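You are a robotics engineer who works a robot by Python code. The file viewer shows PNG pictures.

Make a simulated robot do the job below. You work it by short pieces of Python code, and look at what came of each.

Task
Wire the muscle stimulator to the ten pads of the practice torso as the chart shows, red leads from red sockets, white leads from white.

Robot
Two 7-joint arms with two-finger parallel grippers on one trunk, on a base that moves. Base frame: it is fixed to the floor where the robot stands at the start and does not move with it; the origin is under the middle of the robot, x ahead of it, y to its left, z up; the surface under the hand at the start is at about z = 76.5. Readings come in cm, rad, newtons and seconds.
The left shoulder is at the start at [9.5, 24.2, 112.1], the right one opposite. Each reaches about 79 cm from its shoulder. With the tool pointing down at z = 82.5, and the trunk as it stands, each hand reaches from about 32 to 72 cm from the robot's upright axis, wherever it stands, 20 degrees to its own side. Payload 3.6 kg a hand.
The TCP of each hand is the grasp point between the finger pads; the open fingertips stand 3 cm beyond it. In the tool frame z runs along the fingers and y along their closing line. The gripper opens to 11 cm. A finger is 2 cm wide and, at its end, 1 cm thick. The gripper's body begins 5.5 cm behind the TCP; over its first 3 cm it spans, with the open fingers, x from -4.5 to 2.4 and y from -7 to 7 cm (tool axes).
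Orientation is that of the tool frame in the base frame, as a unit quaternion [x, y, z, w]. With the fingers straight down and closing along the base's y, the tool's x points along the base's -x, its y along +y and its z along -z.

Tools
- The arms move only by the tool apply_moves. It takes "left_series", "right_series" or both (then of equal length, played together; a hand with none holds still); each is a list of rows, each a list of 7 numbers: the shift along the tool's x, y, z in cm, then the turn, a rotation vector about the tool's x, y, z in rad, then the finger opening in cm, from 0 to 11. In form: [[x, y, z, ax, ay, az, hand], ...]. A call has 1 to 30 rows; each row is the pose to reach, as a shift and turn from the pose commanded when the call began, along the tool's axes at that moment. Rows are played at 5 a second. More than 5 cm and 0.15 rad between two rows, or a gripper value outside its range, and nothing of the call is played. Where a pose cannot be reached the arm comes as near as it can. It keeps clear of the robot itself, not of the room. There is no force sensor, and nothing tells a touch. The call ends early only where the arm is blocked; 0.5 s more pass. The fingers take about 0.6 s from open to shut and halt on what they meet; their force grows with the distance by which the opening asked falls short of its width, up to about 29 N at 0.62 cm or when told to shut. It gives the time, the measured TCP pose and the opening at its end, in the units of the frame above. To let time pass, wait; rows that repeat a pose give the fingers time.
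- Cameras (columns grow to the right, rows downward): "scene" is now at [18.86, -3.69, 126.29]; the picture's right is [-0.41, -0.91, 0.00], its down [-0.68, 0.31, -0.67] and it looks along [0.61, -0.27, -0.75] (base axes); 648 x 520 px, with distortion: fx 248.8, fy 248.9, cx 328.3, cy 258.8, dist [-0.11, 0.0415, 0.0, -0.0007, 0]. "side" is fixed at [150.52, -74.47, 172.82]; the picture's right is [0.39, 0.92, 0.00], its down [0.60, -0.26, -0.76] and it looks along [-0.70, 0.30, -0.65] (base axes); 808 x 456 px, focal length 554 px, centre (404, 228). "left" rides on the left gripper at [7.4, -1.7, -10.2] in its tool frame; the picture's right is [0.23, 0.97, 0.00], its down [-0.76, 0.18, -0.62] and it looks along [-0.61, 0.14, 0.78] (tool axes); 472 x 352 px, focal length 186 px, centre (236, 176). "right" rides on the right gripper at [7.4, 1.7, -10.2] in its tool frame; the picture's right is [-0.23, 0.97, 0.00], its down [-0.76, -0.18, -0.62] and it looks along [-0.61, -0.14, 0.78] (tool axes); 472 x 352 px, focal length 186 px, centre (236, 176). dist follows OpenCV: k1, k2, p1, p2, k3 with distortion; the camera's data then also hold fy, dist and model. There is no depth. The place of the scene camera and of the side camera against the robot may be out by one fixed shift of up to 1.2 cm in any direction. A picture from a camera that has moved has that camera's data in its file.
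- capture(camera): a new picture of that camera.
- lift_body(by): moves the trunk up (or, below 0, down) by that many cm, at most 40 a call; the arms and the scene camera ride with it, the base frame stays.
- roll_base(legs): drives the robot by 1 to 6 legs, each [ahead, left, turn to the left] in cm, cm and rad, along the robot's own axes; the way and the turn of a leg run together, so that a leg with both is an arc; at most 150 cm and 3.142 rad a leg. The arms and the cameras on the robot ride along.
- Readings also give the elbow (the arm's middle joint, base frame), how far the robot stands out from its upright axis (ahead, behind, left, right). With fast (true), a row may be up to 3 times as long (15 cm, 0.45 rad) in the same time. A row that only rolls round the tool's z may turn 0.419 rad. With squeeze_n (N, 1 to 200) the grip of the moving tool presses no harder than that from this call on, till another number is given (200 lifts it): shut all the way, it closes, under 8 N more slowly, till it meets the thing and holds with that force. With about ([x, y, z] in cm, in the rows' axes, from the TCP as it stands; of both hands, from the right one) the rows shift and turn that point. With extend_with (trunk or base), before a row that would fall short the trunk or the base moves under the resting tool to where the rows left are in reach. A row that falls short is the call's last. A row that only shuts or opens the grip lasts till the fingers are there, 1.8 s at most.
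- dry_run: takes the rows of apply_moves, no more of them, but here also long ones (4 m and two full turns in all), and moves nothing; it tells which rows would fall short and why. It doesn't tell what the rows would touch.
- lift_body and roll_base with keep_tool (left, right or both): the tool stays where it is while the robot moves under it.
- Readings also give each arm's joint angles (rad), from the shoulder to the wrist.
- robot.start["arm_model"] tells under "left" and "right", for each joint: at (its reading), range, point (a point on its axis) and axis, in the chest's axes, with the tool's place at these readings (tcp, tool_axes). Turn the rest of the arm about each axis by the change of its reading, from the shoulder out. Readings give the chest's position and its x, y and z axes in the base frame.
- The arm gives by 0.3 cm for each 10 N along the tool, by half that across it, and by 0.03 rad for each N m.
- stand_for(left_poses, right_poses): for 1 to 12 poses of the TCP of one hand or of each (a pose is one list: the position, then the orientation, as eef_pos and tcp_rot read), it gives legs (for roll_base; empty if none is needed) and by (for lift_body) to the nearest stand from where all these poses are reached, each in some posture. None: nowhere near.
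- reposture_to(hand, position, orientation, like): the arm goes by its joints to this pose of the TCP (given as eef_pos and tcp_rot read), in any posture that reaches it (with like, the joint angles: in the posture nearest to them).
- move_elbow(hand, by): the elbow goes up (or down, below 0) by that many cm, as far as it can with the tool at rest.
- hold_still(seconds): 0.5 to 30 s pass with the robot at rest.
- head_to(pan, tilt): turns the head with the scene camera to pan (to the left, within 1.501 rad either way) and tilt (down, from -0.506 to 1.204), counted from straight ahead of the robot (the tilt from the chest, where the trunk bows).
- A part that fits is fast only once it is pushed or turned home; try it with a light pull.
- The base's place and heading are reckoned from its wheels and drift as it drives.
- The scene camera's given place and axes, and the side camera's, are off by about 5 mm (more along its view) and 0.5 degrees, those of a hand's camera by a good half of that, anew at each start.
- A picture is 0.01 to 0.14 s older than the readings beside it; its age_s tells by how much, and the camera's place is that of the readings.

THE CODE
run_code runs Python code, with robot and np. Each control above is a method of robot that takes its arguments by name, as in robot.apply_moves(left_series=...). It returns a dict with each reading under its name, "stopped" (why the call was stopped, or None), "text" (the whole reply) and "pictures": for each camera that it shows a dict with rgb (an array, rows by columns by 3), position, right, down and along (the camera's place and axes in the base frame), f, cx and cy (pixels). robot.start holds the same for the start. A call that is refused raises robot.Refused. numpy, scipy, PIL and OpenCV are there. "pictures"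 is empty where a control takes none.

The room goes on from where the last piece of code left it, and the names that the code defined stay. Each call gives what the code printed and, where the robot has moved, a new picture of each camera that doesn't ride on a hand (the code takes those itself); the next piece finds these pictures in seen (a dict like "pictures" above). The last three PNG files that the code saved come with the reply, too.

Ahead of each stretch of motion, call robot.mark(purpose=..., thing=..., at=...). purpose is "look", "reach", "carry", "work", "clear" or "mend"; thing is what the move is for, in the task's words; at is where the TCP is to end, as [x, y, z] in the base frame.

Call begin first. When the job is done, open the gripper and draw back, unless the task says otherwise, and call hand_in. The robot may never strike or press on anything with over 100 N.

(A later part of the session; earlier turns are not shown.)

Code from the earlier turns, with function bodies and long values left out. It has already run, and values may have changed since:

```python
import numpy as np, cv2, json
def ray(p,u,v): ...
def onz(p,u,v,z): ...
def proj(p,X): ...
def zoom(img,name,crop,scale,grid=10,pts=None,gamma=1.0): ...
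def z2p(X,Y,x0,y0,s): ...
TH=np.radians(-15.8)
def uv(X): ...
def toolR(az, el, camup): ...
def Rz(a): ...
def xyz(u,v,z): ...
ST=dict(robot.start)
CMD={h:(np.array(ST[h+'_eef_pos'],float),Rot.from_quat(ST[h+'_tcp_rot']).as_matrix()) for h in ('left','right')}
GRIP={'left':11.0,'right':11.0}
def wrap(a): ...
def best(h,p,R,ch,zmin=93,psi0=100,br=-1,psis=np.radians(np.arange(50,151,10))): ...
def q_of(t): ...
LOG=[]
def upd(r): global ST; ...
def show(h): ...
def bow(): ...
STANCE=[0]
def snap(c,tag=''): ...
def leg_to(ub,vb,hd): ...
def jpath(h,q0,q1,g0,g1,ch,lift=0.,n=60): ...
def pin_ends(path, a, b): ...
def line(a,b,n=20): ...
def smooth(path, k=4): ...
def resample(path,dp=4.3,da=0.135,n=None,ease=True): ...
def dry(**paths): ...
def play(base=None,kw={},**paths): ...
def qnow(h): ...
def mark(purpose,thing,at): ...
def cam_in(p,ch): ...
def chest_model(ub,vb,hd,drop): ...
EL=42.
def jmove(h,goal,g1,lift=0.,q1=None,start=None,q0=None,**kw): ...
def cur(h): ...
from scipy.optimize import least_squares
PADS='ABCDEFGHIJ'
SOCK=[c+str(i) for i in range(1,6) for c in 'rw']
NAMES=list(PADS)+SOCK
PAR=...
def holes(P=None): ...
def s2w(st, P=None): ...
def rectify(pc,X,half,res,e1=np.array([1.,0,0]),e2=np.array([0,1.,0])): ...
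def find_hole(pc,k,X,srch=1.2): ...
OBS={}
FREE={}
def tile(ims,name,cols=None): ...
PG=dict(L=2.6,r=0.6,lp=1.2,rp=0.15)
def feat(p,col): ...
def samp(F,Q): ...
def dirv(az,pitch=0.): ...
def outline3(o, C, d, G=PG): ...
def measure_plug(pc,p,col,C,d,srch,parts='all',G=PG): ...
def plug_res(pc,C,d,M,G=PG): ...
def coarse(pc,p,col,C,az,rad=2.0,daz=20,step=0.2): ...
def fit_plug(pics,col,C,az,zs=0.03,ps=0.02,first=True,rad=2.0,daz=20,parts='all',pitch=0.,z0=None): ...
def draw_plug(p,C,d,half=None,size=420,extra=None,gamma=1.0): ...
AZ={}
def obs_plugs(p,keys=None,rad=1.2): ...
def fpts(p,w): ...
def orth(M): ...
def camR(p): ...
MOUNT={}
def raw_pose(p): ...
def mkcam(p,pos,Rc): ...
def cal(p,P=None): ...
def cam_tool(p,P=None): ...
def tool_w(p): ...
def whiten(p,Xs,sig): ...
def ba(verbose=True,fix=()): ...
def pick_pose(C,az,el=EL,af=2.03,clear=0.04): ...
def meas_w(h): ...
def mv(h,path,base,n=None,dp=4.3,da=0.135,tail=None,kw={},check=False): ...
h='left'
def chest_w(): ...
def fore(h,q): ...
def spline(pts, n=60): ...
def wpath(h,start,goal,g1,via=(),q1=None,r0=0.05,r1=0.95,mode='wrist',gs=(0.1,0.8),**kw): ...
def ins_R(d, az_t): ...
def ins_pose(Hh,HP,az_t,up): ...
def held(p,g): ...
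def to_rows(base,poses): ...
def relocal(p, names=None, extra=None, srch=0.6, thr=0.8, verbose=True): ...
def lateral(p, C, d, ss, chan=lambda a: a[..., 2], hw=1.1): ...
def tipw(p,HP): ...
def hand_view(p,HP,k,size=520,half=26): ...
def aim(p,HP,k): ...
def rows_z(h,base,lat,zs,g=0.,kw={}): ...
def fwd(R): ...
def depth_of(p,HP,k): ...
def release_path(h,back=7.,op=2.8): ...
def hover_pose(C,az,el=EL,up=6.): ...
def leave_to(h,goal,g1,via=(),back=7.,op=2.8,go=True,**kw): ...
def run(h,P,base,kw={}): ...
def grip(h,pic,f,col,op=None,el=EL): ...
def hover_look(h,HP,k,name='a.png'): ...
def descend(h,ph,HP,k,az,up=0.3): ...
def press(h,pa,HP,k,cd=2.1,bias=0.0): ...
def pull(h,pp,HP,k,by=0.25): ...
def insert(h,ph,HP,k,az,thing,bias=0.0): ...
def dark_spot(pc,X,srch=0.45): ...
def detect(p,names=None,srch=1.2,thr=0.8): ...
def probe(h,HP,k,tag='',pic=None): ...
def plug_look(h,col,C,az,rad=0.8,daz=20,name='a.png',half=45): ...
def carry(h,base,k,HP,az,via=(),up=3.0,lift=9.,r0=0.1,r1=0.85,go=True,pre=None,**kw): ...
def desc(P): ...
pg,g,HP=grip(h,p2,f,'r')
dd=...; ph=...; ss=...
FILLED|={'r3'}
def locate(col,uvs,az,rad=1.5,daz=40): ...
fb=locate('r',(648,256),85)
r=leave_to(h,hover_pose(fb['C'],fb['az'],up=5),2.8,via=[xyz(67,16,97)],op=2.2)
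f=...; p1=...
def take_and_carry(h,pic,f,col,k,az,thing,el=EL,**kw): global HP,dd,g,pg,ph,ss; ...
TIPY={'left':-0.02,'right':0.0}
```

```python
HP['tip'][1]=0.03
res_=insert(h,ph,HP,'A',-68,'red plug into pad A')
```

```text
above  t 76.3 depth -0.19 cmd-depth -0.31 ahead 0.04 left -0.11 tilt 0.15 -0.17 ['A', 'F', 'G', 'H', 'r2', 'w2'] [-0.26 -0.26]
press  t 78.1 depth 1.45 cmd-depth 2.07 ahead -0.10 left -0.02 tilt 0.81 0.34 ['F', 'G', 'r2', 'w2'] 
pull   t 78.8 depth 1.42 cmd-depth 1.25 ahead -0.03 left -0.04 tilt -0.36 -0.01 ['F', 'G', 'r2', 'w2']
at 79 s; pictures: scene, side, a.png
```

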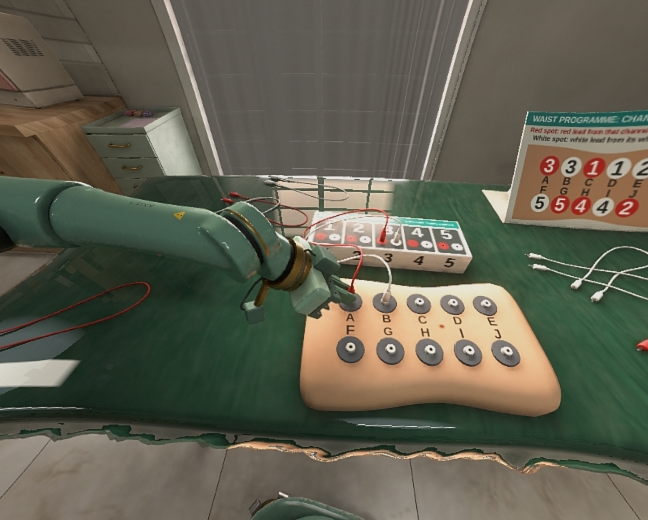

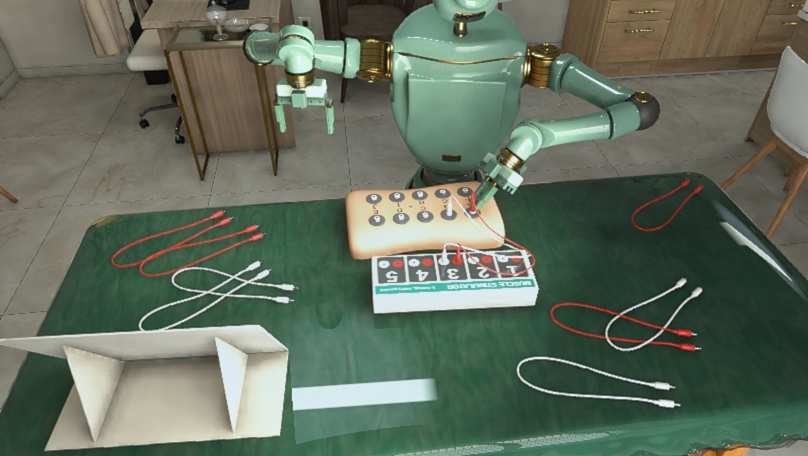

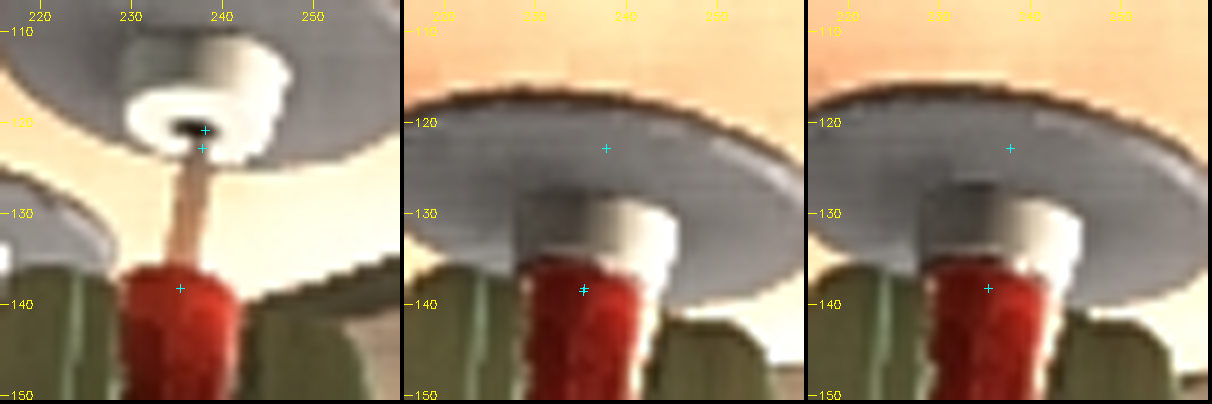

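```python
FILLED|={'A'}
HW=holes()
def ip(k,az): 
    R=toolR(az-15.8,48,False);return HW[k]+[0,0,-1.4]-R@np.array([1.47,0,5.05]),R
def pk(k): return pick_pose(FREE[k],AZ[k])
print({k:(uv(FREE[k]).round(1).tolist(),round(AZ[k]+15.8)) for k in('WL2a','WL2b','RL3a','RL3b','WL3a','WL3b','RL1a','RL1b')})
for st in [(14.5,14,-35,6),(15,14,-38,6),(15,18,-38,6),(15,18,-42,6),(15.5,22,-45,6),(15,18,-40,8),(15,22,-40,8)]:
    ch=chest_model(*st)
    a=[q_of(best('left',*pk(k),ch)) for k in ('WL2a','WL2b','RL3a','RL3b','RL1a')]
    b=[q_of(best('left',*ip(k,az),ch)) for k,az in (('w2',-45),('r2',-45),('w1',-45),('r1',-50),('E',-45),('J',-50),('D',-45),('D',-60),('C',-45),('C',-60))]
    print(st,np.array(a),np.array(b))
dd=snap('side');print('WL3 cable',[uv(onz(cal(dd),*z2p(x,y,500,165,4),76.7))[:2].round(1).tolist() for x,y in [(620,880),(500,858),(350,812),(160,771),(72,820),(170,907),(450,929)]])
```

```text
{'WL2a': ([83.0, 47.4, 77.2], 122), 'WL2b': ([86.2, 49.4, 77.2], 119), 'RL3a': ([97.3, 40.3, 77.2], 72), 'RL3b': ([101.0, 39.1, 77.2], 72), 'WL3a': ([109.3, 29.0, 77.2], 74), 'WL3b': ([113.1, 28.0, 77.2], 74), 'RL1a': ([44.7, 69.2, 77.2], 127), 'RL1b': ([47.8, 71.6, 77.2], 124)}
(14.5, 14, -35, 6) [ 0.45  0.2   0.45 -0.    0.27] [0.29 0.24 0.18 0.17 0.52 0.37 0.39 0.34 0.16 0.12]
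(15, 14, -38, 6) [0.45 0.31 0.55 0.19 0.2 ] [0.23 0.17 0.12 0.12 0.58 0.42 0.33 0.28 0.11 0.06]
(15, 18, -38, 6) [0.39 0.37 0.53 0.16 0.22] [0.32 0.26 0.19 0.16 0.48 0.34 0.49 0.43 0.25 0.2 ]
(15, 18, -42, 6) [0.41 0.42 0.6  0.27 0.13] [0.26 0.19 0.13 0.11 0.58 0.42 0.42 0.35 0.18 0.13]
(15.5, 22, -45, 6) [0.37 0.45 0.6  0.35 0.09] [0.3  0.22 0.15 0.12 0.54 0.38 0.52 0.45 0.27 0.21]
(15, 18, -40, 8) [0.34 0.44 0.6  0.34 0.11] [0.25 0.18 0.11 0.1  0.53 0.36 0.42 0.35 0.18 0.13]
(15, 22, -40, 8) [0.29 0.37 0.6  0.29 0.14] [0.35 0.27 0.19 0.15 0.43 0.28 0.58 0.51 0.33 0.27]
WL3 cable [[108.6, 28.0], [106.6, 22.6], [103.0, 16.2], [99.3, 7.3], [101.7, 1.8], [107.3, 5.2], [110.2, 18.4]]
at 79 s; pictures: none, as the robot has not moved
```

```python
def base_w():
    x,y,a=ST['robot x, y, heading'];R,t=s2w(STANCE[0]);return R@np.array([x,y,0])+t,a+np.arctan2(R[1,0],R[0,0])
def ride_back(pose,st):
    # where the hand must be now so that it is at pose once the base stands at st
    b0,a0=base_w();b1=xyz(st[0],st[1],0);Q=Rz(a0-(TH+np.radians(st[2])));return b0+Q@(pose[0]-b1),Q@pose[1]
def drive(st,pan=None,tilt=0.85):
    x,y,a=ST['robot x, y, heading'];b0,a0=base_w();d=Rz(-a0)@(xyz(st[0],st[1],0)-b0);t=wrap(TH+np.radians(st[2])-a0)
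    if abs(t)>1e-3: d=np.linalg.solve(np.array([[np.sin(t),-(1-np.cos(t))],[1-np.cos(t),np.sin(t)]])/t,d[:2])
    upd(robot.roll_base(legs=[[float(d[0]),float(d[1]),float(t)]]));old=PAR.get('st%d'%STANCE[0],np.zeros(3));STANCE[0]+=1;PAR['st%d'%STANCE[0]]=old.copy()
    if pan is not None: upd(robot.head_to(pan=pan,tilt=tilt))
    restance([snap('scene','stance')])
    for hh in('left','right'): CMD[hh]=meas_w(hh)
def restance(pics,extra=None):
    key='st%d'%STANCE[0];x0=PAR[key].copy()
    for sr,thr in((1.3,0.75),(0.5,0.78)):
        for p in pics: p.pop('fix',None);detect(p,srch=sr,thr=thr)
        Hh=holes();items=[]
        for p in pics:
            ks=[k for i,k in OBS if i==p['id'] and k in Hh]
            if ks: X=np.array([Hh[k] for k in ks]);items.append((p,X,np.array([OBS[(p['id'],k)] for k in ks]),whiten(p,X,np.full(len(ks),0.3))))
        if not items: print('restance: no holes');return
        def f(y):
            P=dict(PAR);P[key]=y;return np.concatenate([W@(np.atleast_2d(proj(cal(p,P),X))-tg).ravel() for p,X,tg,W in items]+[(y-x0)/[0.6,0.6,0.006]])
        s=least_squares(f,PAR[key],loss='soft_l1',x_scale=[1,1,.01]);PAR[key]=s.x
    b,a=base_w();print('stance',STANCE[0],np.round(s.x,3).tolist(),'n',[len(i[1]) for i in items],'rms',np.sqrt((s.fun**2).mean()).round(2),'base',uv(b)[:2],round(np.degrees(a-TH),1))
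ST3=(15,20,-41)
goal=ride_back(hover_pose(FREE['WL2a'],AZ['WL2a'],up=8),ST3);print(uv(goal[0]))
mark('reach','white lead',pk('WL2a')[0])
r=leave_to(h,goal,3.0,via=[xyz(55,25,97)])
if r:
    drive(ST3,pan=0.75);p1,f=plug_look(h,'w',FREE['WL2a'],AZ['WL2a'],0.8)
```

```text
[54.49 62.86 87.37]
goal psi 120 margin 0.3 [-0.69  1.9   0.49  1.26  2.56 -2.5   0.54] elbow [ 40.  55. 111.]
stance 3 [0.527, 0.198, 0.007] n [13] rms 1.61 base [14.91 20.17] -40.5
left t 86.4 uv [83.73 45.03 87.64] w 3.03 q [ 2.29  1.3  -2.36  1.26  2.64 -2.75  0.74] elbow [ 66.56  46.03 108.62] bow 16.1
plug [83.09 47.44 77.11] 105.6 [(35, 0.46)]
at 86 s; pictures: scene, side, a.png
```

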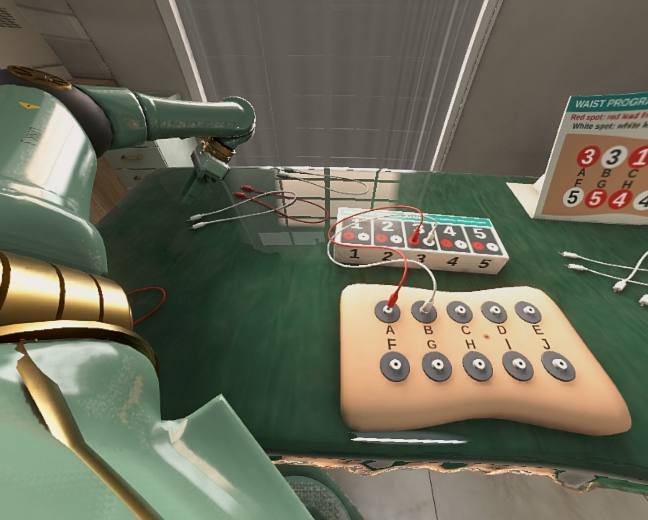

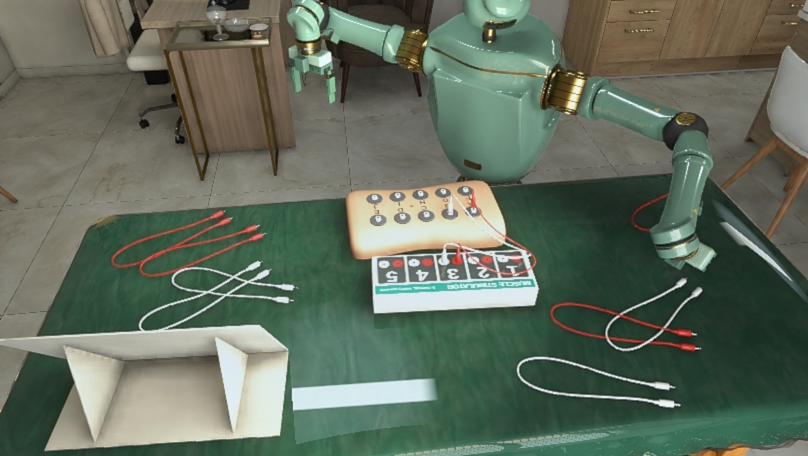

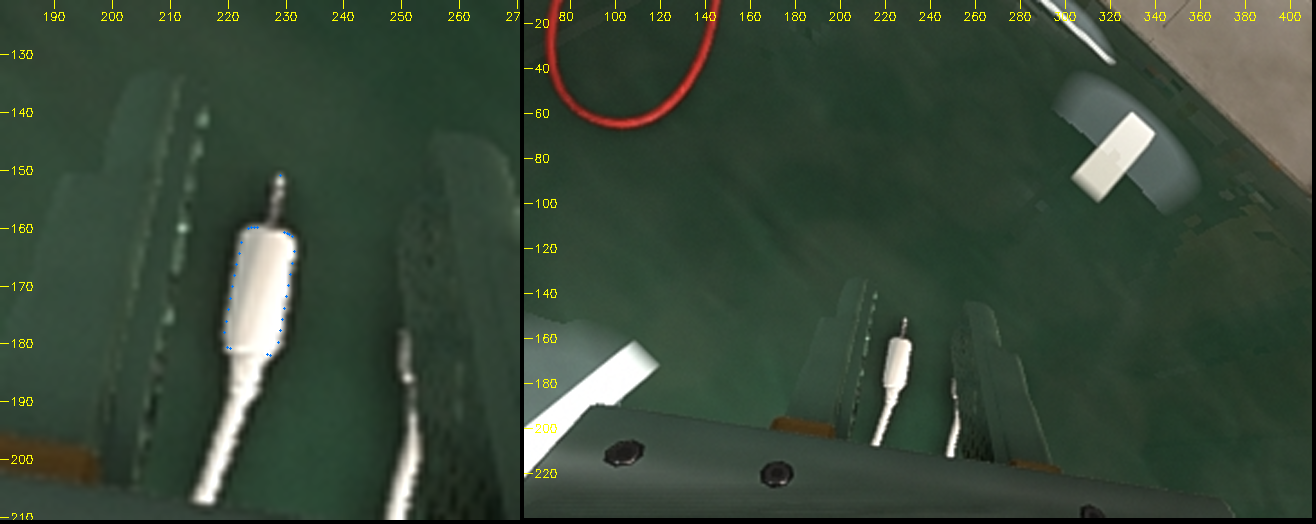

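```python
def grip(h,pic,f,col,op=None,el=EL):
    base=tool_w(pic);p,R=pick_pose(f['C'],f['az'],el,clear=0.0);op=op or GRIP[h]
    dist=np.linalg.norm(base[0]-p)
    if dist>3: P=resample(line((*base,GRIP[h]),(p+[0,0,1.5],R,op)),dp=3.2,ease=False)+[(p+[0,0,0.5],R,op),(p,R,op)]
    else: P=resample(line((*base,GRIP[h]),(p,R,op)),n=2)
    run(h,P+[(p,R,0.)],base)
    pg=snap(h,'grip');tp,tR=tool_w(pg);g=fit_plug([pg],col,f['C'],f['az'],first=False,zs=0.001,ps=0.001)
    HP=held(pg,g);print('w',ST[h+'_width'],'tool-cmd',uv(tp-p),'C',HP['C'],'d',HP['d'].round(3).tolist(),'tip',HP['tip'],g['rms'],'moved',uv(g['C']-f['C']))
    ty=HP['tip'][1];HP['d']=np.array([HP['d'][0],0,HP['d'][2]]);HP['d']/=np.linalg.norm(HP['d'])
    HP['C'][1]=0;HP['tip']=HP['C']+HP['d']*(PG['L']/2+PG['lp']);HP['col']=col;HP['pic']=pg;HP['tip'][1]=np.clip(ty+TIPY[h],-0.15,0.15)
    return pg,g,HP
TIPY={'left':-0.06,'right':0.06}
def take_and_carry(h,pic,f,col,k,az,thing,el=EL,op=None,**kw):
    global pg,g,HP,ph,dd,ss
    pg,g,HP=grip(h,pic,f,col,op=op,el=el)
    if not 0.9<ST[h+'_width']<1.25 or np.linalg.norm(HP['C']-[-0.33,0,3.05])>0.45:
        print('check the grip');tile([draw_plug(pg,g['C'],g['d'],half=45,size=520)],'a.png');return False
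    mark('carry',thing,ins_pose(holes()[k],HP,az,3)[0])
    r=carry(h,tool_w(pg),k,HP,az,**kw)
    if r: ph,dd,ss=hover_look(h,HP,k)
    return bool(r)
NEWST=[True]
def hover_look(h,HP,k,name='a.png'):
    show(h);p=snap(h,'hov '+k)
    if NEWST[0]: restance([p]);NEWST[0]=False
    relocal(p);aim(p,HP,k);tip,d=tipw(p,HP);C=tip-d*(PG['L']/2+PG['lp'])
    dd=snap('side');ss=snap('scene')
    e,o=lateral(dd,C,d,[-1.0,-.5,0,.5,1.0],chan=(lambda a:a[...,2]) if HP['col']=='w' else (lambda a:a[...,0]-1.3*a[...,1]));print('side offs',o[:,1],'widths',o[:,2])
    tile([zoom(p['rgb'],None,(120,30,360,230),2.3,20),hand_view(p,HP,k,460,half=26),draw_plug(dd,C,d,half=14,size=460,extra=proj(cal(dd),tip))],name)
    return p,dd,ss
take_and_carry(h,p1,f,'w','w2',-45,'white lead to the white socket of channel 2',op=2.7,via=[xyz(74,22,98)],pre=[(-5,3,7),(-3.5,1,1.5)],up=2.5,r1=0.8)
```

```text
w 1.05 tool-cmd [-0.02 -0.17 -0.03] C [-0.17  0.04  3.  ] d [0.666, 0.027, 0.745] tip [1.62 0.12 5.01] [(30, 0.48)] moved [-0.04 -0.07 -0.01]
goal psi 100 margin 0.31 [ 2.06  0.98 -1.89  2.2   1.23 -1.34  1.73] elbow [ 70.  36. 109.]
left t 92.8 uv [72.14 -0.48 89.8 ] w 1.04 q [ 2.08  0.99 -1.9   2.21  1.24 -1.34  1.74] elbow [ 70.25  36.35 109.31] bow 16.3
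stance 3 [0.371, 0.197, 0.001] n [8] rms 0.84 base [14.88 20.34] -40.8
relocal left 8 fix [-0.003, 0.002, -0.026, 0.002, -0.0, -0.0] rms 0.23
hole-tip: ahead 0.26 left 0.08 down 2.56 axis tilt deg [-0.1 -0.1]
side offs [ 0.14 -0.04  0.04  0.1   0.12] widths [1.21 0.77 0.8  0.95 0.97]
at 93 s; pictures: scene, side, a.png
```

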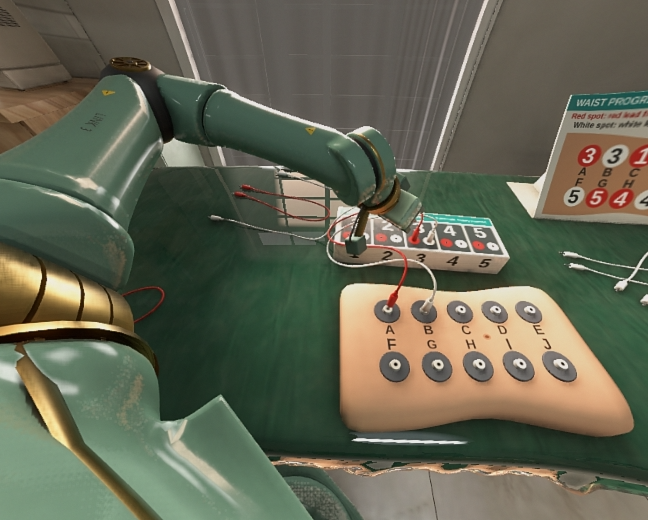

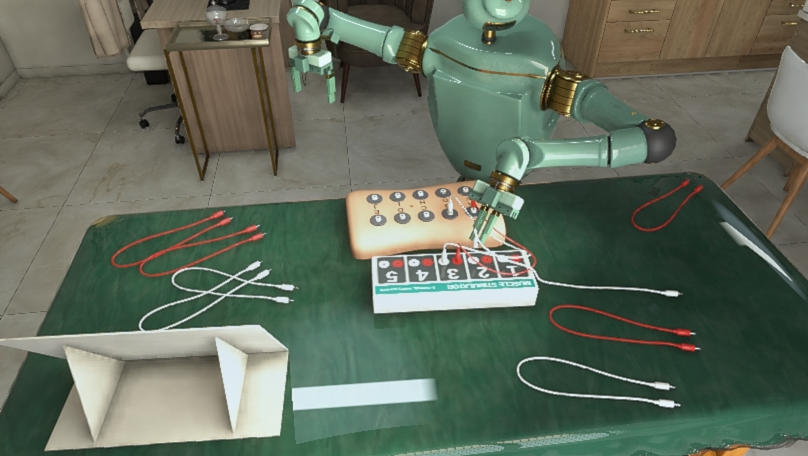

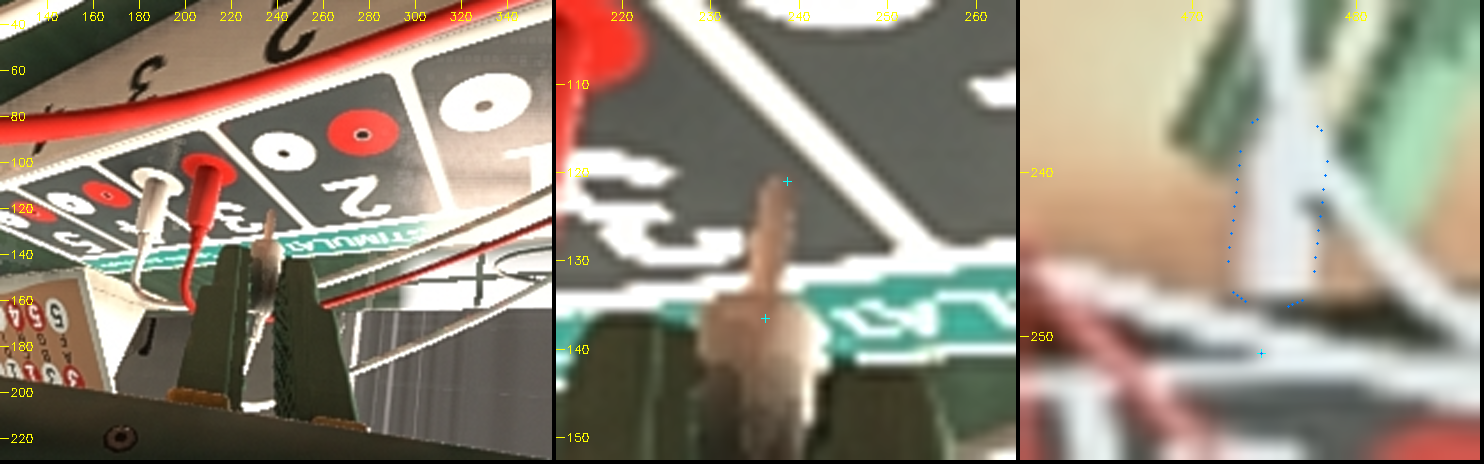

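```python
def trim(h,HP,px=None,back=0.):
    # px: where the pin's tip shows in the hand picture; back: shift toward the camera
    ct=cam_tool(HP['pic']);dep=np.linalg.norm(HP['tip']-ct['position'])
    q=proj(ct,HP['tip']) if px is None else px;o,d=ray(ct,*q);new=o+d*(dep-back);print('trim',new-HP['tip']);HP['tip']=new
trim(h,HP,(237.7,120.8),0.07)
res_=insert(h,ph,HP,'w2',-45,'white plug into the white socket of channel 2')
```

```text
trim [ 0.02 -0.08 -0.06]
no holes in 76
above  t 94.1 depth -0.36 cmd-depth -0.30 ahead 0.03 left 0.09 tilt 0.13 -0.15 []
at 94 s; pictures: scene, side, a.png
```

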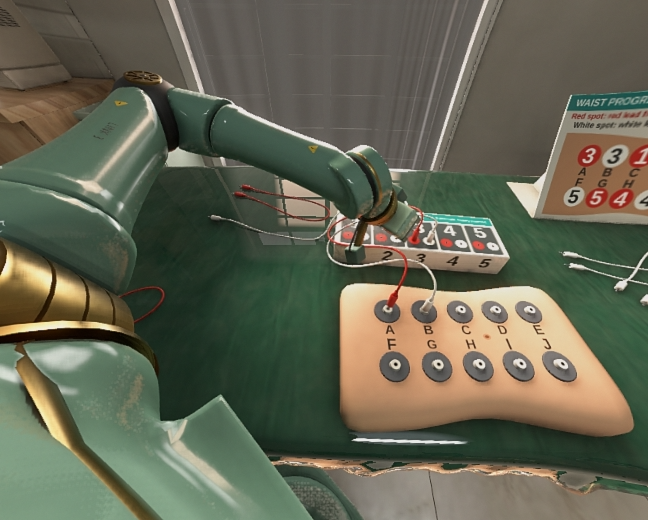

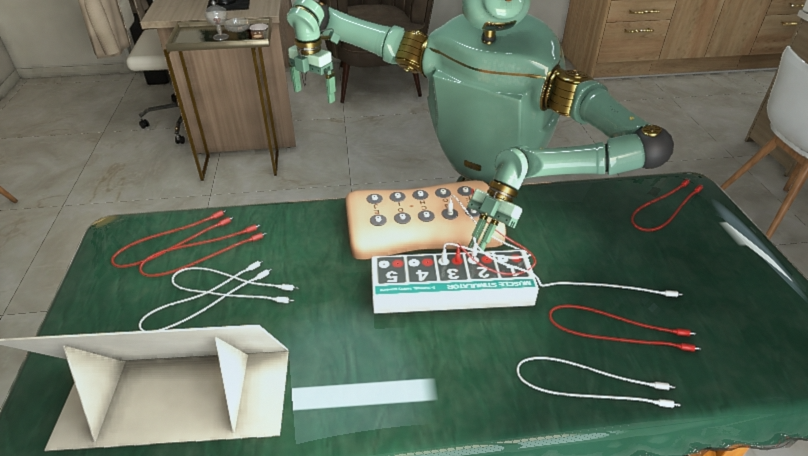

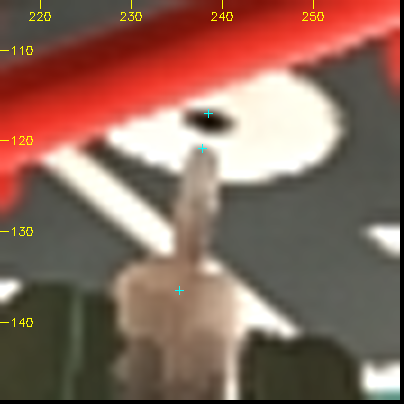

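```python
def detect(p,names=None,srch=1.2,thr=0.8):
    pc=cal(p);Hh=holes();n=0
    for k in names or NAMES:
        OBS.pop((p['id'],k),None)
        if k in FILLED or k in p.get('skip',()): continue
        if k in p.get('manual',{}): OBS[(p['id'],k)]=np.array(p['manual'][k],float);n+=1;continue
        dist=np.linalg.norm(Hh[k]-pc['position'])
        if p['cam'] in MOUNT and dist<(28 if k in PADS else 21):
            q=dark_spot(pc,Hh[k],min(srch,0.5 if k in PADS else 0.4))
            if q is not None: OBS[(p['id'],k)]=q;n+=1;continue
            if k in PADS: continue
        f=find_hole(pc,k,Hh[k],srch)
        if f is None or f['score']<thr: continue
        if k in PADS:
            if f['depth']<25: continue
            OBS[(p['id'],k)]=f['dark']
        else: OBS[(p['id'],k)]=f['ring']
        n+=1
    return n
def finish(h,pa,HP,k,thing,bias=0.):
    ims=[pa]
    if k in pa['n'] and np.linalg.norm(pa['err'][:2])<0.35 and pa['depth']<-0.05:
        mark('work',thing,tool_w(pa)[0]-[0,0,1.7])
        pp=press(h,pa,HP,k,bias=bias);ims.append(pp)
        if pp['depth']>1.25: ims.append(pull(h,pp,HP,k))
    tile([hand_view(p,HP,k,360,half=22) for p in ims],'a.png');return ims
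def insert(h,ph,HP,k,az,thing,bias=0.0): return finish(h,descend(h,ph,HP,k,az),HP,k,thing,bias)
pa=probe(h,HP,'w2','above',res_[0])
res_=finish(h,pa,HP,'w2','white plug into the white socket of channel 2')
```

```text
above  t 94.1 depth -0.33 cmd-depth -0.30 ahead 0.07 left 0.05 tilt 0.10 -0.14 ['w1', 'r2', 'w2'] [ 0.23 -0.13]
press  t 96.0 depth 1.37 cmd-depth 2.07 ahead -0.08 left 0.05 tilt 0.80 -0.11 ['r2', 'r4', 'w4', 'r5', 'w5'] 
pull   t 96.6 depth 1.32 cmd-depth 1.16 ahead 0.02 left 0.00 tilt -0.27 -0.29 ['r4', 'w4', 'r5', 'w5']
at 97 s; pictures: scene, side, a.png
```

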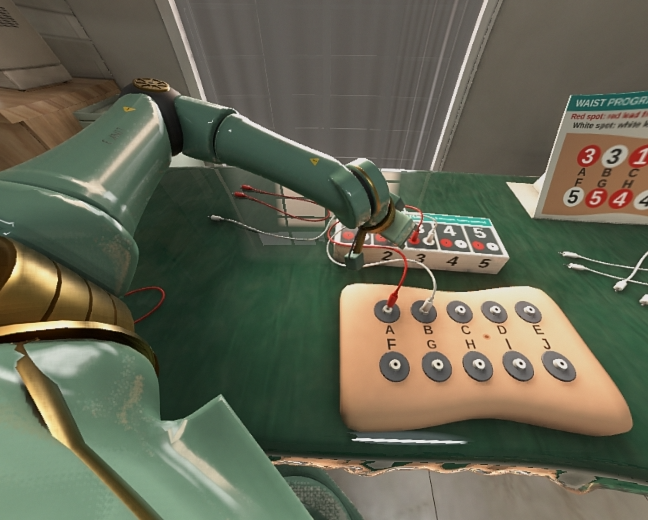

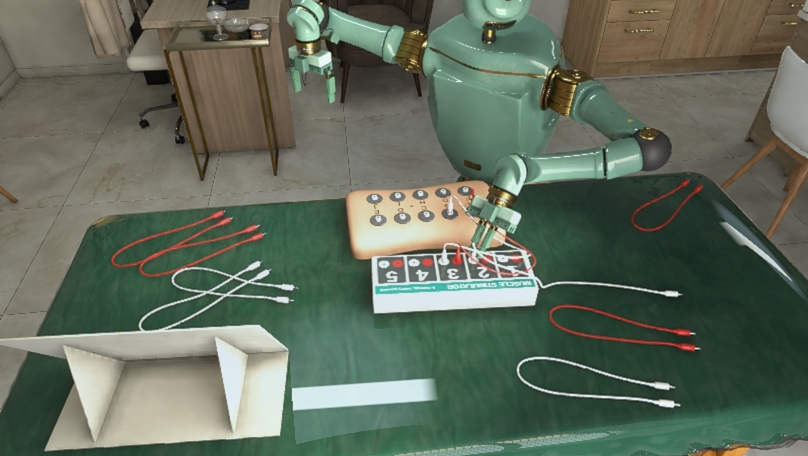

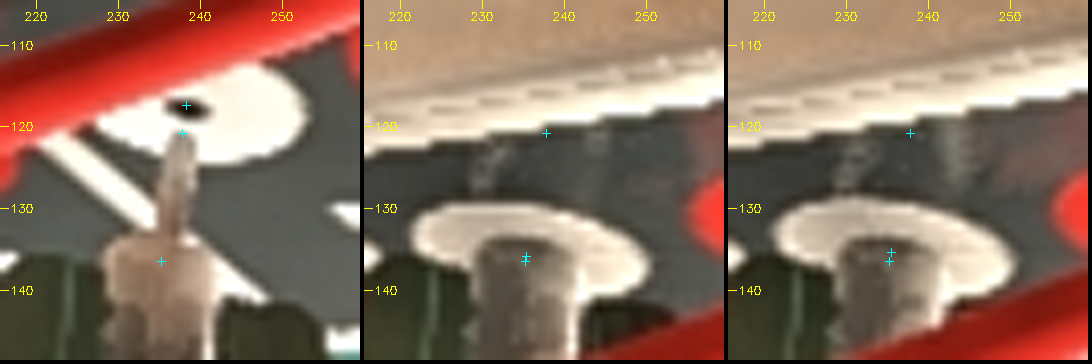

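```python
FILLED|={'w2'}
fb=locate('w',(672,293.5),68)
mark('reach','other plug of the white lead',pick_pose(fb['C'],fb['az'])[0])
r=leave_to(h,hover_pose(fb['C'],fb['az'],up=5),2.8,via=[xyz(73,18,98)],op=2.2,back=8)
if r: p1,f=plug_look(h,'w',fb['C'],fb['az'],0.8)
```

```text
side plug [85.92 43.33 77.1 ] 61.0 [(35, 0.21)]
goal psi 120 margin 0.66 [-0.49  1.88  0.28  1.73  1.85 -2.05  0.01] elbow [ 66.  47. 111.]
left t 101.5 uv [85.11 40.9  84.31] w 2.87 q [ 2.17  1.42 -2.21  1.74  1.86 -2.36  0.11] elbow [ 64.9   48.75 106.05] bow 16.3
plug [86.13 43.16 77.11] 60.1 [(35, 0.4)]
at 102 s; pictures: scene, side, a.png
```

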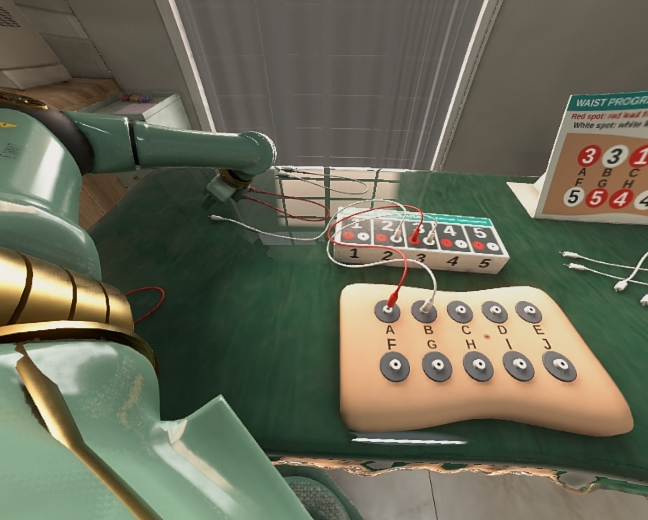

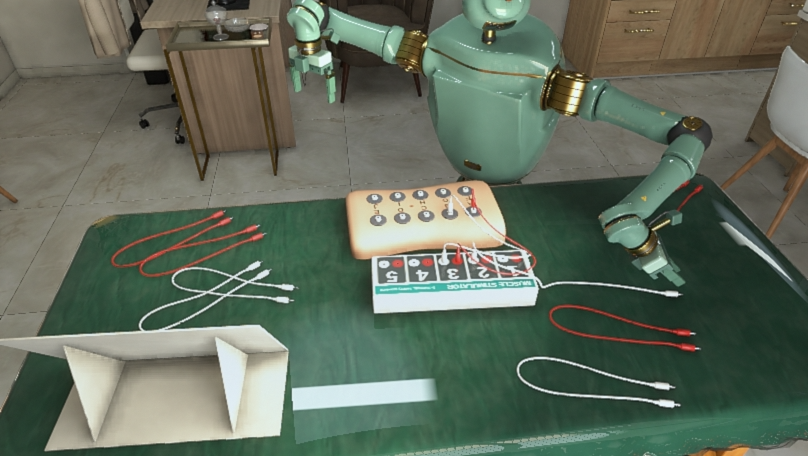

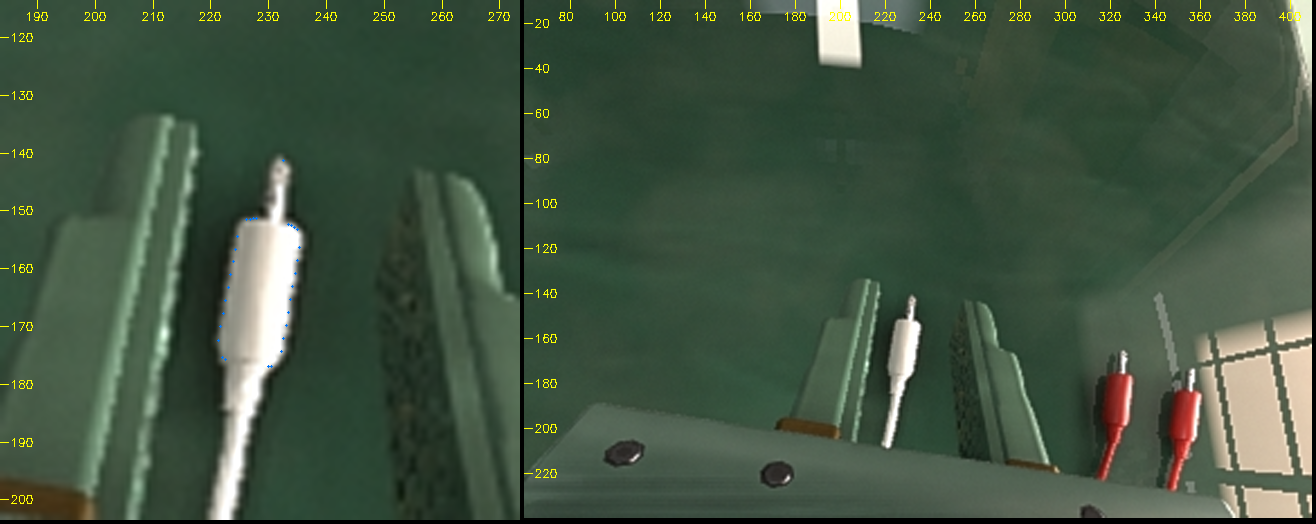

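```python
take_and_carry(h,p1,f,'w','E',-45,'white lead to pad E',via=[xyz(76,18,102),xyz(61,-10,102)],up=2.5,r1=0.75)
```

```text
w 1.07 tool-cmd [ 0.09 -0.09  0.07] C [-0.27  0.03  3.02] d [0.673, 0.011, 0.74] tip [1.54 0.06 5.01] [(28, 0.32)] moved [ 0.1  -0.06 -0.01]
goal psi 100 margin 0.51 [ 1.97  0.11 -1.72  1.73  1.44 -1.73  2.18] elbow [ 64.  11. 109.]
left off by [0.51 0.11 0.04] rot [-0.002, 0.002, 0.003]
left t 108.3 uv [ 54.54 -21.67  90.52] w 1.07 q [ 2.01  0.09 -1.77  1.74  1.46 -1.69  2.2 ] elbow [ 62.86  10.13 110.23] bow 16.3
relocal left 4 fix [0.032, -0.377, -0.025, 0.003, 0.0, -0.001] rms 0.92
hole-tip: ahead -0.02 left 0.53 down 2.41 axis tilt deg [-0.2  0.2]
side offs [0.38 0.13 0.2  0.29 0.33] widths [1.27 0.84 0.89 1.06 1.01]
at 108 s; pictures: scene, side, a.png
```

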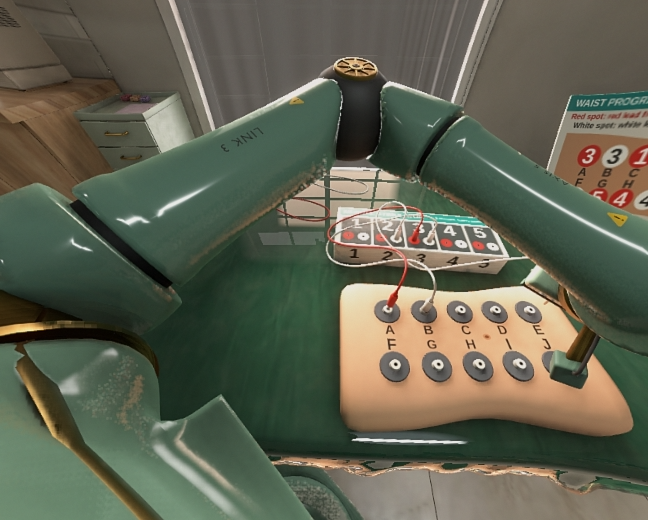

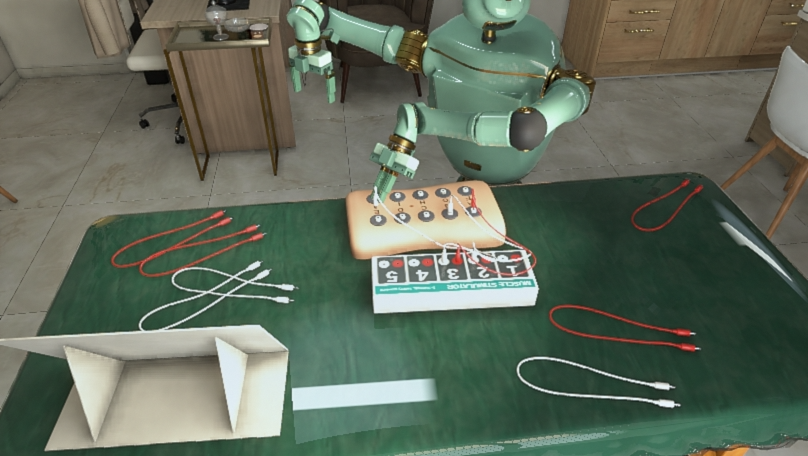

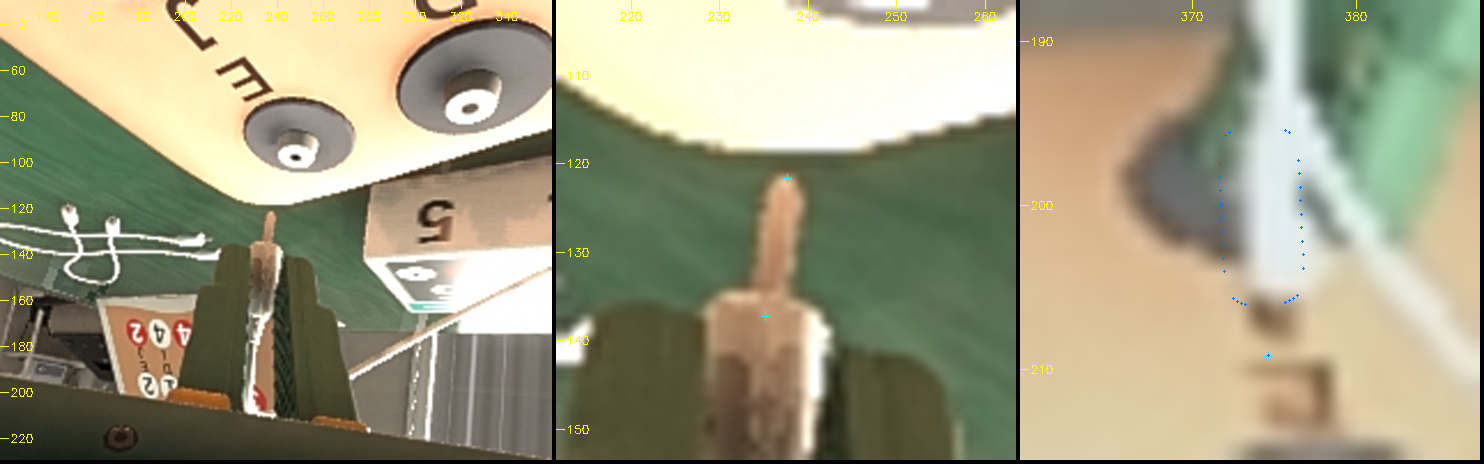

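```python
def resid(p):
    Hh=holes();return {k:np.round(proj(cal(p),Hh[k])-OBS[(i,k)],1).tolist() for i,k in OBS if i==p['id'] and k in Hh}
print(resid(ph));ph.pop('fix');print(resid(ph))
detect(dd,srch=0.6,thr=0.7);print('side',resid(dd))
tile([zoom(ph['rgb'],None,(0,0,472,200),2.5,20,pts=np.array([OBS[(i,k)] for i,k in OBS if i==ph['id']]))],'a.png')
```

```text
{'C': [-0.1, 0.8], 'D': [0.1, -0.2], 'E': [-0.6, -0.4], 'w5': [2.4, -0.1]}
{'C': [-11.2, 5.2], 'D': [-4.7, 1.8], 'E': [-2.9, 0.6], 'w5': [0.4, -0.2]}
side {'C': [-1.1, 0.3], 'D': [-1.0, 0.4], 'G': [-0.4, 1.0], 'H': [-0.5, 0.3], 'I': [-0.5, 0.4], 'r1': [-0.1, 0.1], 'w1': [0.1, 0.3], 'r4': [0.0, -0.1], 'w4': [0.1, 0.1], 'r5': [-0.0, 0.0], 'w5': [0.2, -0.1]}
at 108 s; pictures: a.png
```

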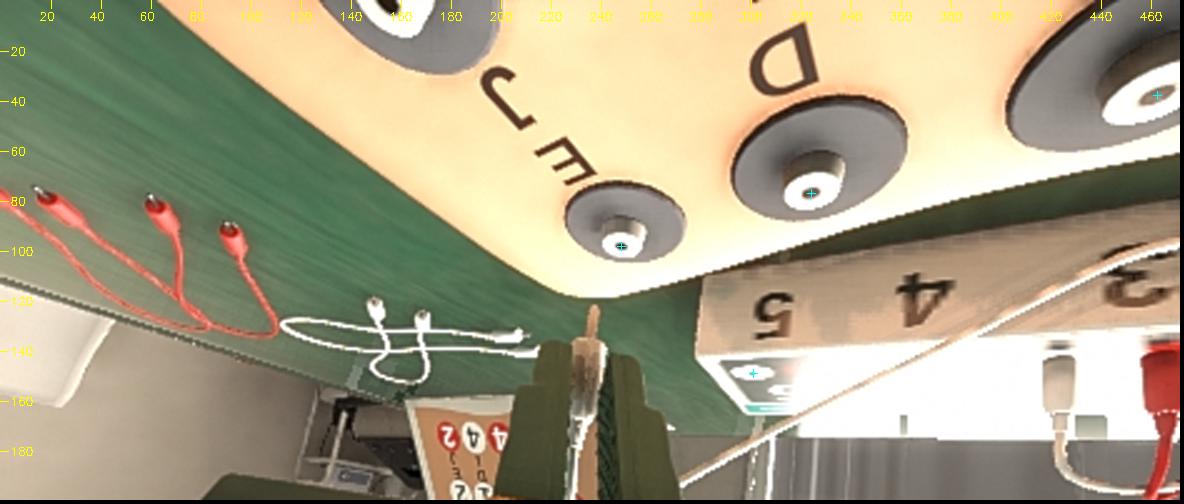

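```python
def refit(obj,pics,apply=True,sig=(1,1,0.03)):
    names=list(PADS) if obj=='torso' else SOCK;x0=PAR[obj].copy()
    items=[]
    for p in pics:
        detect(p,names,srch=0.7,thr=0.7);ks=[k for i,k in OBS if i==p['id'] and k in names]
        if ks: items.append((cal(p),ks,np.array([OBS[(p['id'],k)] for k in ks])))
    def f(y):
        P=dict(PAR);P[obj]=np.r_[x0[:3]+y,x0[3:]];Hh=holes(P)
        return np.concatenate([((np.atleast_2d(proj(pc,np.array([Hh[k] for k in ks])))-tg)/0.3).ravel() for pc,ks,tg in items]+[y/np.array(sig)])
    s=least_squares(f,np.zeros(3),loss='soft_l1',x_scale=[1,1,.02])
    if apply: PAR[obj]=np.r_[x0[:3]+s.x,x0[3:]]
    return uv(np.r_[s.x[:2],0])[:2],round(np.degrees(s.x[2]),2),sum(len(i[1]) for i in items),round(float(np.sqrt((s.fun**2).mean())),2)
keep=dict(OBS)
for p in LOG:
    if p['cam']=='side': print(p['id'],p['stance'],LOG[p['id']-1]['tag'],'torso',refit('torso',[p],False),'stim',refit('stim',[p],False))
OBS.clear();OBS.update(keep)
```

```text
1 0 start torso (array([ 0.05, -0.02]), np.float64(0.11), 4, 0.23) stim (array([-0.02,  0.  ]), np.float64(0.12), 7, 0.28)
7 1 st1 torso (array([ 0.05, -0.01]), np.float64(0.11), 4, 0.23) stim (array([-0.02,  0.  ]), np.float64(0.13), 7, 0.28)
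11 1 st1b torso (array([ 0.03, -0.  ]), np.float64(0.2), 3, 0.18) stim (array([-0.02,  0.  ]), np.float64(0.12), 7, 0.28)
15 2 st2 torso (array([ 0.05, -0.01]), np.float64(0.15), 4, 0.19) stim (array([-0.02,  0.  ]), np.float64(0.13), 7, 0.27)
22 2 hov w3 torso (array([0.04, 0.01]), np.float64(0.25), 4, 0.17) stim (array([-0.01,  0.  ]), np.float64(0.13), 7, 0.29)
24 2 pre w3 torso (array([-0.01,  0.03]), np.float64(0.36), 5, 0.28) stim (array([-0.02,  0.  ]), np.float64(0.13), 7, 0.3)
26 2 in w3 torso (array([0.01, 0.03]), np.float64(0.39), 5, 0.25) stim (array([-0.02, -0.  ]), np.float64(0.14), 7, 0.29)
35 2  torso (array([0.01, 0.01]), np.float64(0.2), 4, 0.18) stim (array([-0.02,  0.  ]), np.float64(0.13), 7, 0.28)
46 2 hov B torso (array([0.04, 0.01]), np.float64(0.2), 3, 0.22) stim (array([-0.03, -0.01]), np.float64(0.17), 6, 0.19)
55 2 hov r3 torso (array([0.  , 0.02]), np.float64(0.24), 4, 0.32) stim (array([-0.01,  0.  ]), np.float64(0.06), 7, 0.36)
60 2 pull torso (array([-0.01,  0.02]), np.float64(0.31), 5, 0.21) stim (array([-0.03, -0.01]), np.float64(0.19), 6, 0.25)
64 2 hov A torso (array([0.06, 0.01]), np.float64(0.17), 5, 0.4) stim (array([-0.03, -0.01]), np.float64(0.2), 6, 0.29)
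69 2 pull torso (array([0.  , 0.05]), np.float64(0.45), 5, 0.37) stim (array([-0.01, -0.  ]), np.float64(0.1), 7, 0.33)
74 3 hov w2 torso (array([-0.2,  0.3]), np.float64(0.99), 7, 0.42) stim (array([-0.03, -0.01]), np.float64(0.2), 6, 0.3)
79 3 pull torso (array([-0.2,  0.3]), np.float64(0.97), 7, 0.34) stim (array([-0.05, -0.01]), np.float64(0.28), 5, 0.24)
83 3 hov E torso (array([-0.21,  0.29]), np.float64(0.82), 5, 0.48) stim (array([-0.03, -0.01]), np.float64(0.15), 6, 0.3)
at 108 s; pictures: none, as the robot has not moved
```

```python
ph.pop('fix',None)
print(refit('torso',[LOG[74],LOG[79],dd]))
print(refit('torso',[ph,dd,LOG[79],LOG[74]]),resid(ph))
def seat_view(p,ks,size=330,half=None):
    pc=cal(p);Hh=holes();out=[]
    for k in ks:
        X=Hh[k];C=X+[0,0,PG['L']/2];out.append(draw_plug(p,C,np.array([0,0,-1.]),half=half,size=size))
    return out
sA=[p for p in LOG if p['cam']=='scene' and p['tag']=='stance'][-1];relocal(sA);relocal(ss)
tile(seat_view(ss,['A','B','w3','r3'])+seat_view(dd,['A','B','w3','r3'],half=13),'a.png',4)
```

```text
(array([-0.2,  0.3]), np.float64(0.97), 19, 0.42)
(array([0.02, 0.01]), np.float64(0.05), 22, 0.5) {'w5': [0.4, -0.2], 'C': [-0.3, -0.4], 'D': [-0.0, -0.2], 'E': [0.3, 0.0]}
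relocal scene 11 fix [-0.036, 0.078, 0.01, 0.001, -0.0, 0.003] rms 0.08
relocal scene 12 fix [-0.04, 0.069, 0.01, 0.001, -0.0, 0.003] rms 0.08
at 108 s; pictures: a.png
```

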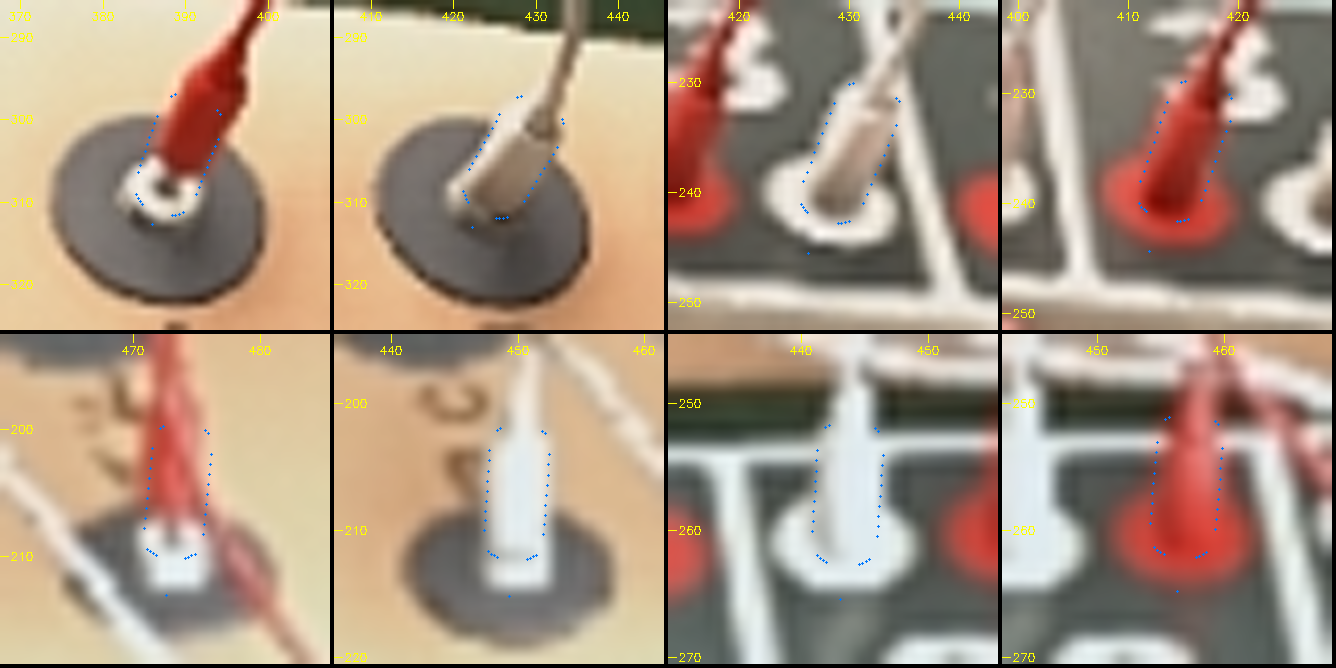

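```python
relocal(ph);aim(ph,HP,'E');tip,d=tipw(ph,HP);e,o=lateral(dd,tip-2.7*d,d,[-1,-.5,0,.5,1]);print(o[:,1])
trim(h,HP,(237.3,121.4),0.0)
res_=insert(h,ph,HP,'E',-45,'white plug into pad E')
```

```text
relocal left 4 fix [0.021, -0.023, -0.03, -0.0, 0.0, 0.001] rms 0.09
hole-tip: ahead 0.09 left 0.60 down 2.44 axis tilt deg [-0.   0.1]
[ 0.09 -0.19 -0.18 -0.08 -0.01]
trim [ 0.01 -0.03  0.01]
above  t 109.6 depth -0.31 cmd-depth -0.30 ahead -0.06 left -0.32 tilt -0.00 0.17 ['D', 'E', 'J', 'w5'] [-0.01 -0.05]
press  t 111.2 depth 1.42 cmd-depth 2.06 ahead 0.03 left 0.03 tilt 0.89 -0.00 ['D', 'J', 'w5'] 
pull   t 111.9 depth 1.40 cmd-depth 1.21 ahead 0.06 left 0.03 tilt -0.34 0.11 ['D', 'J', 'w5']
at 112 s; pictures: scene, side, a.png
```

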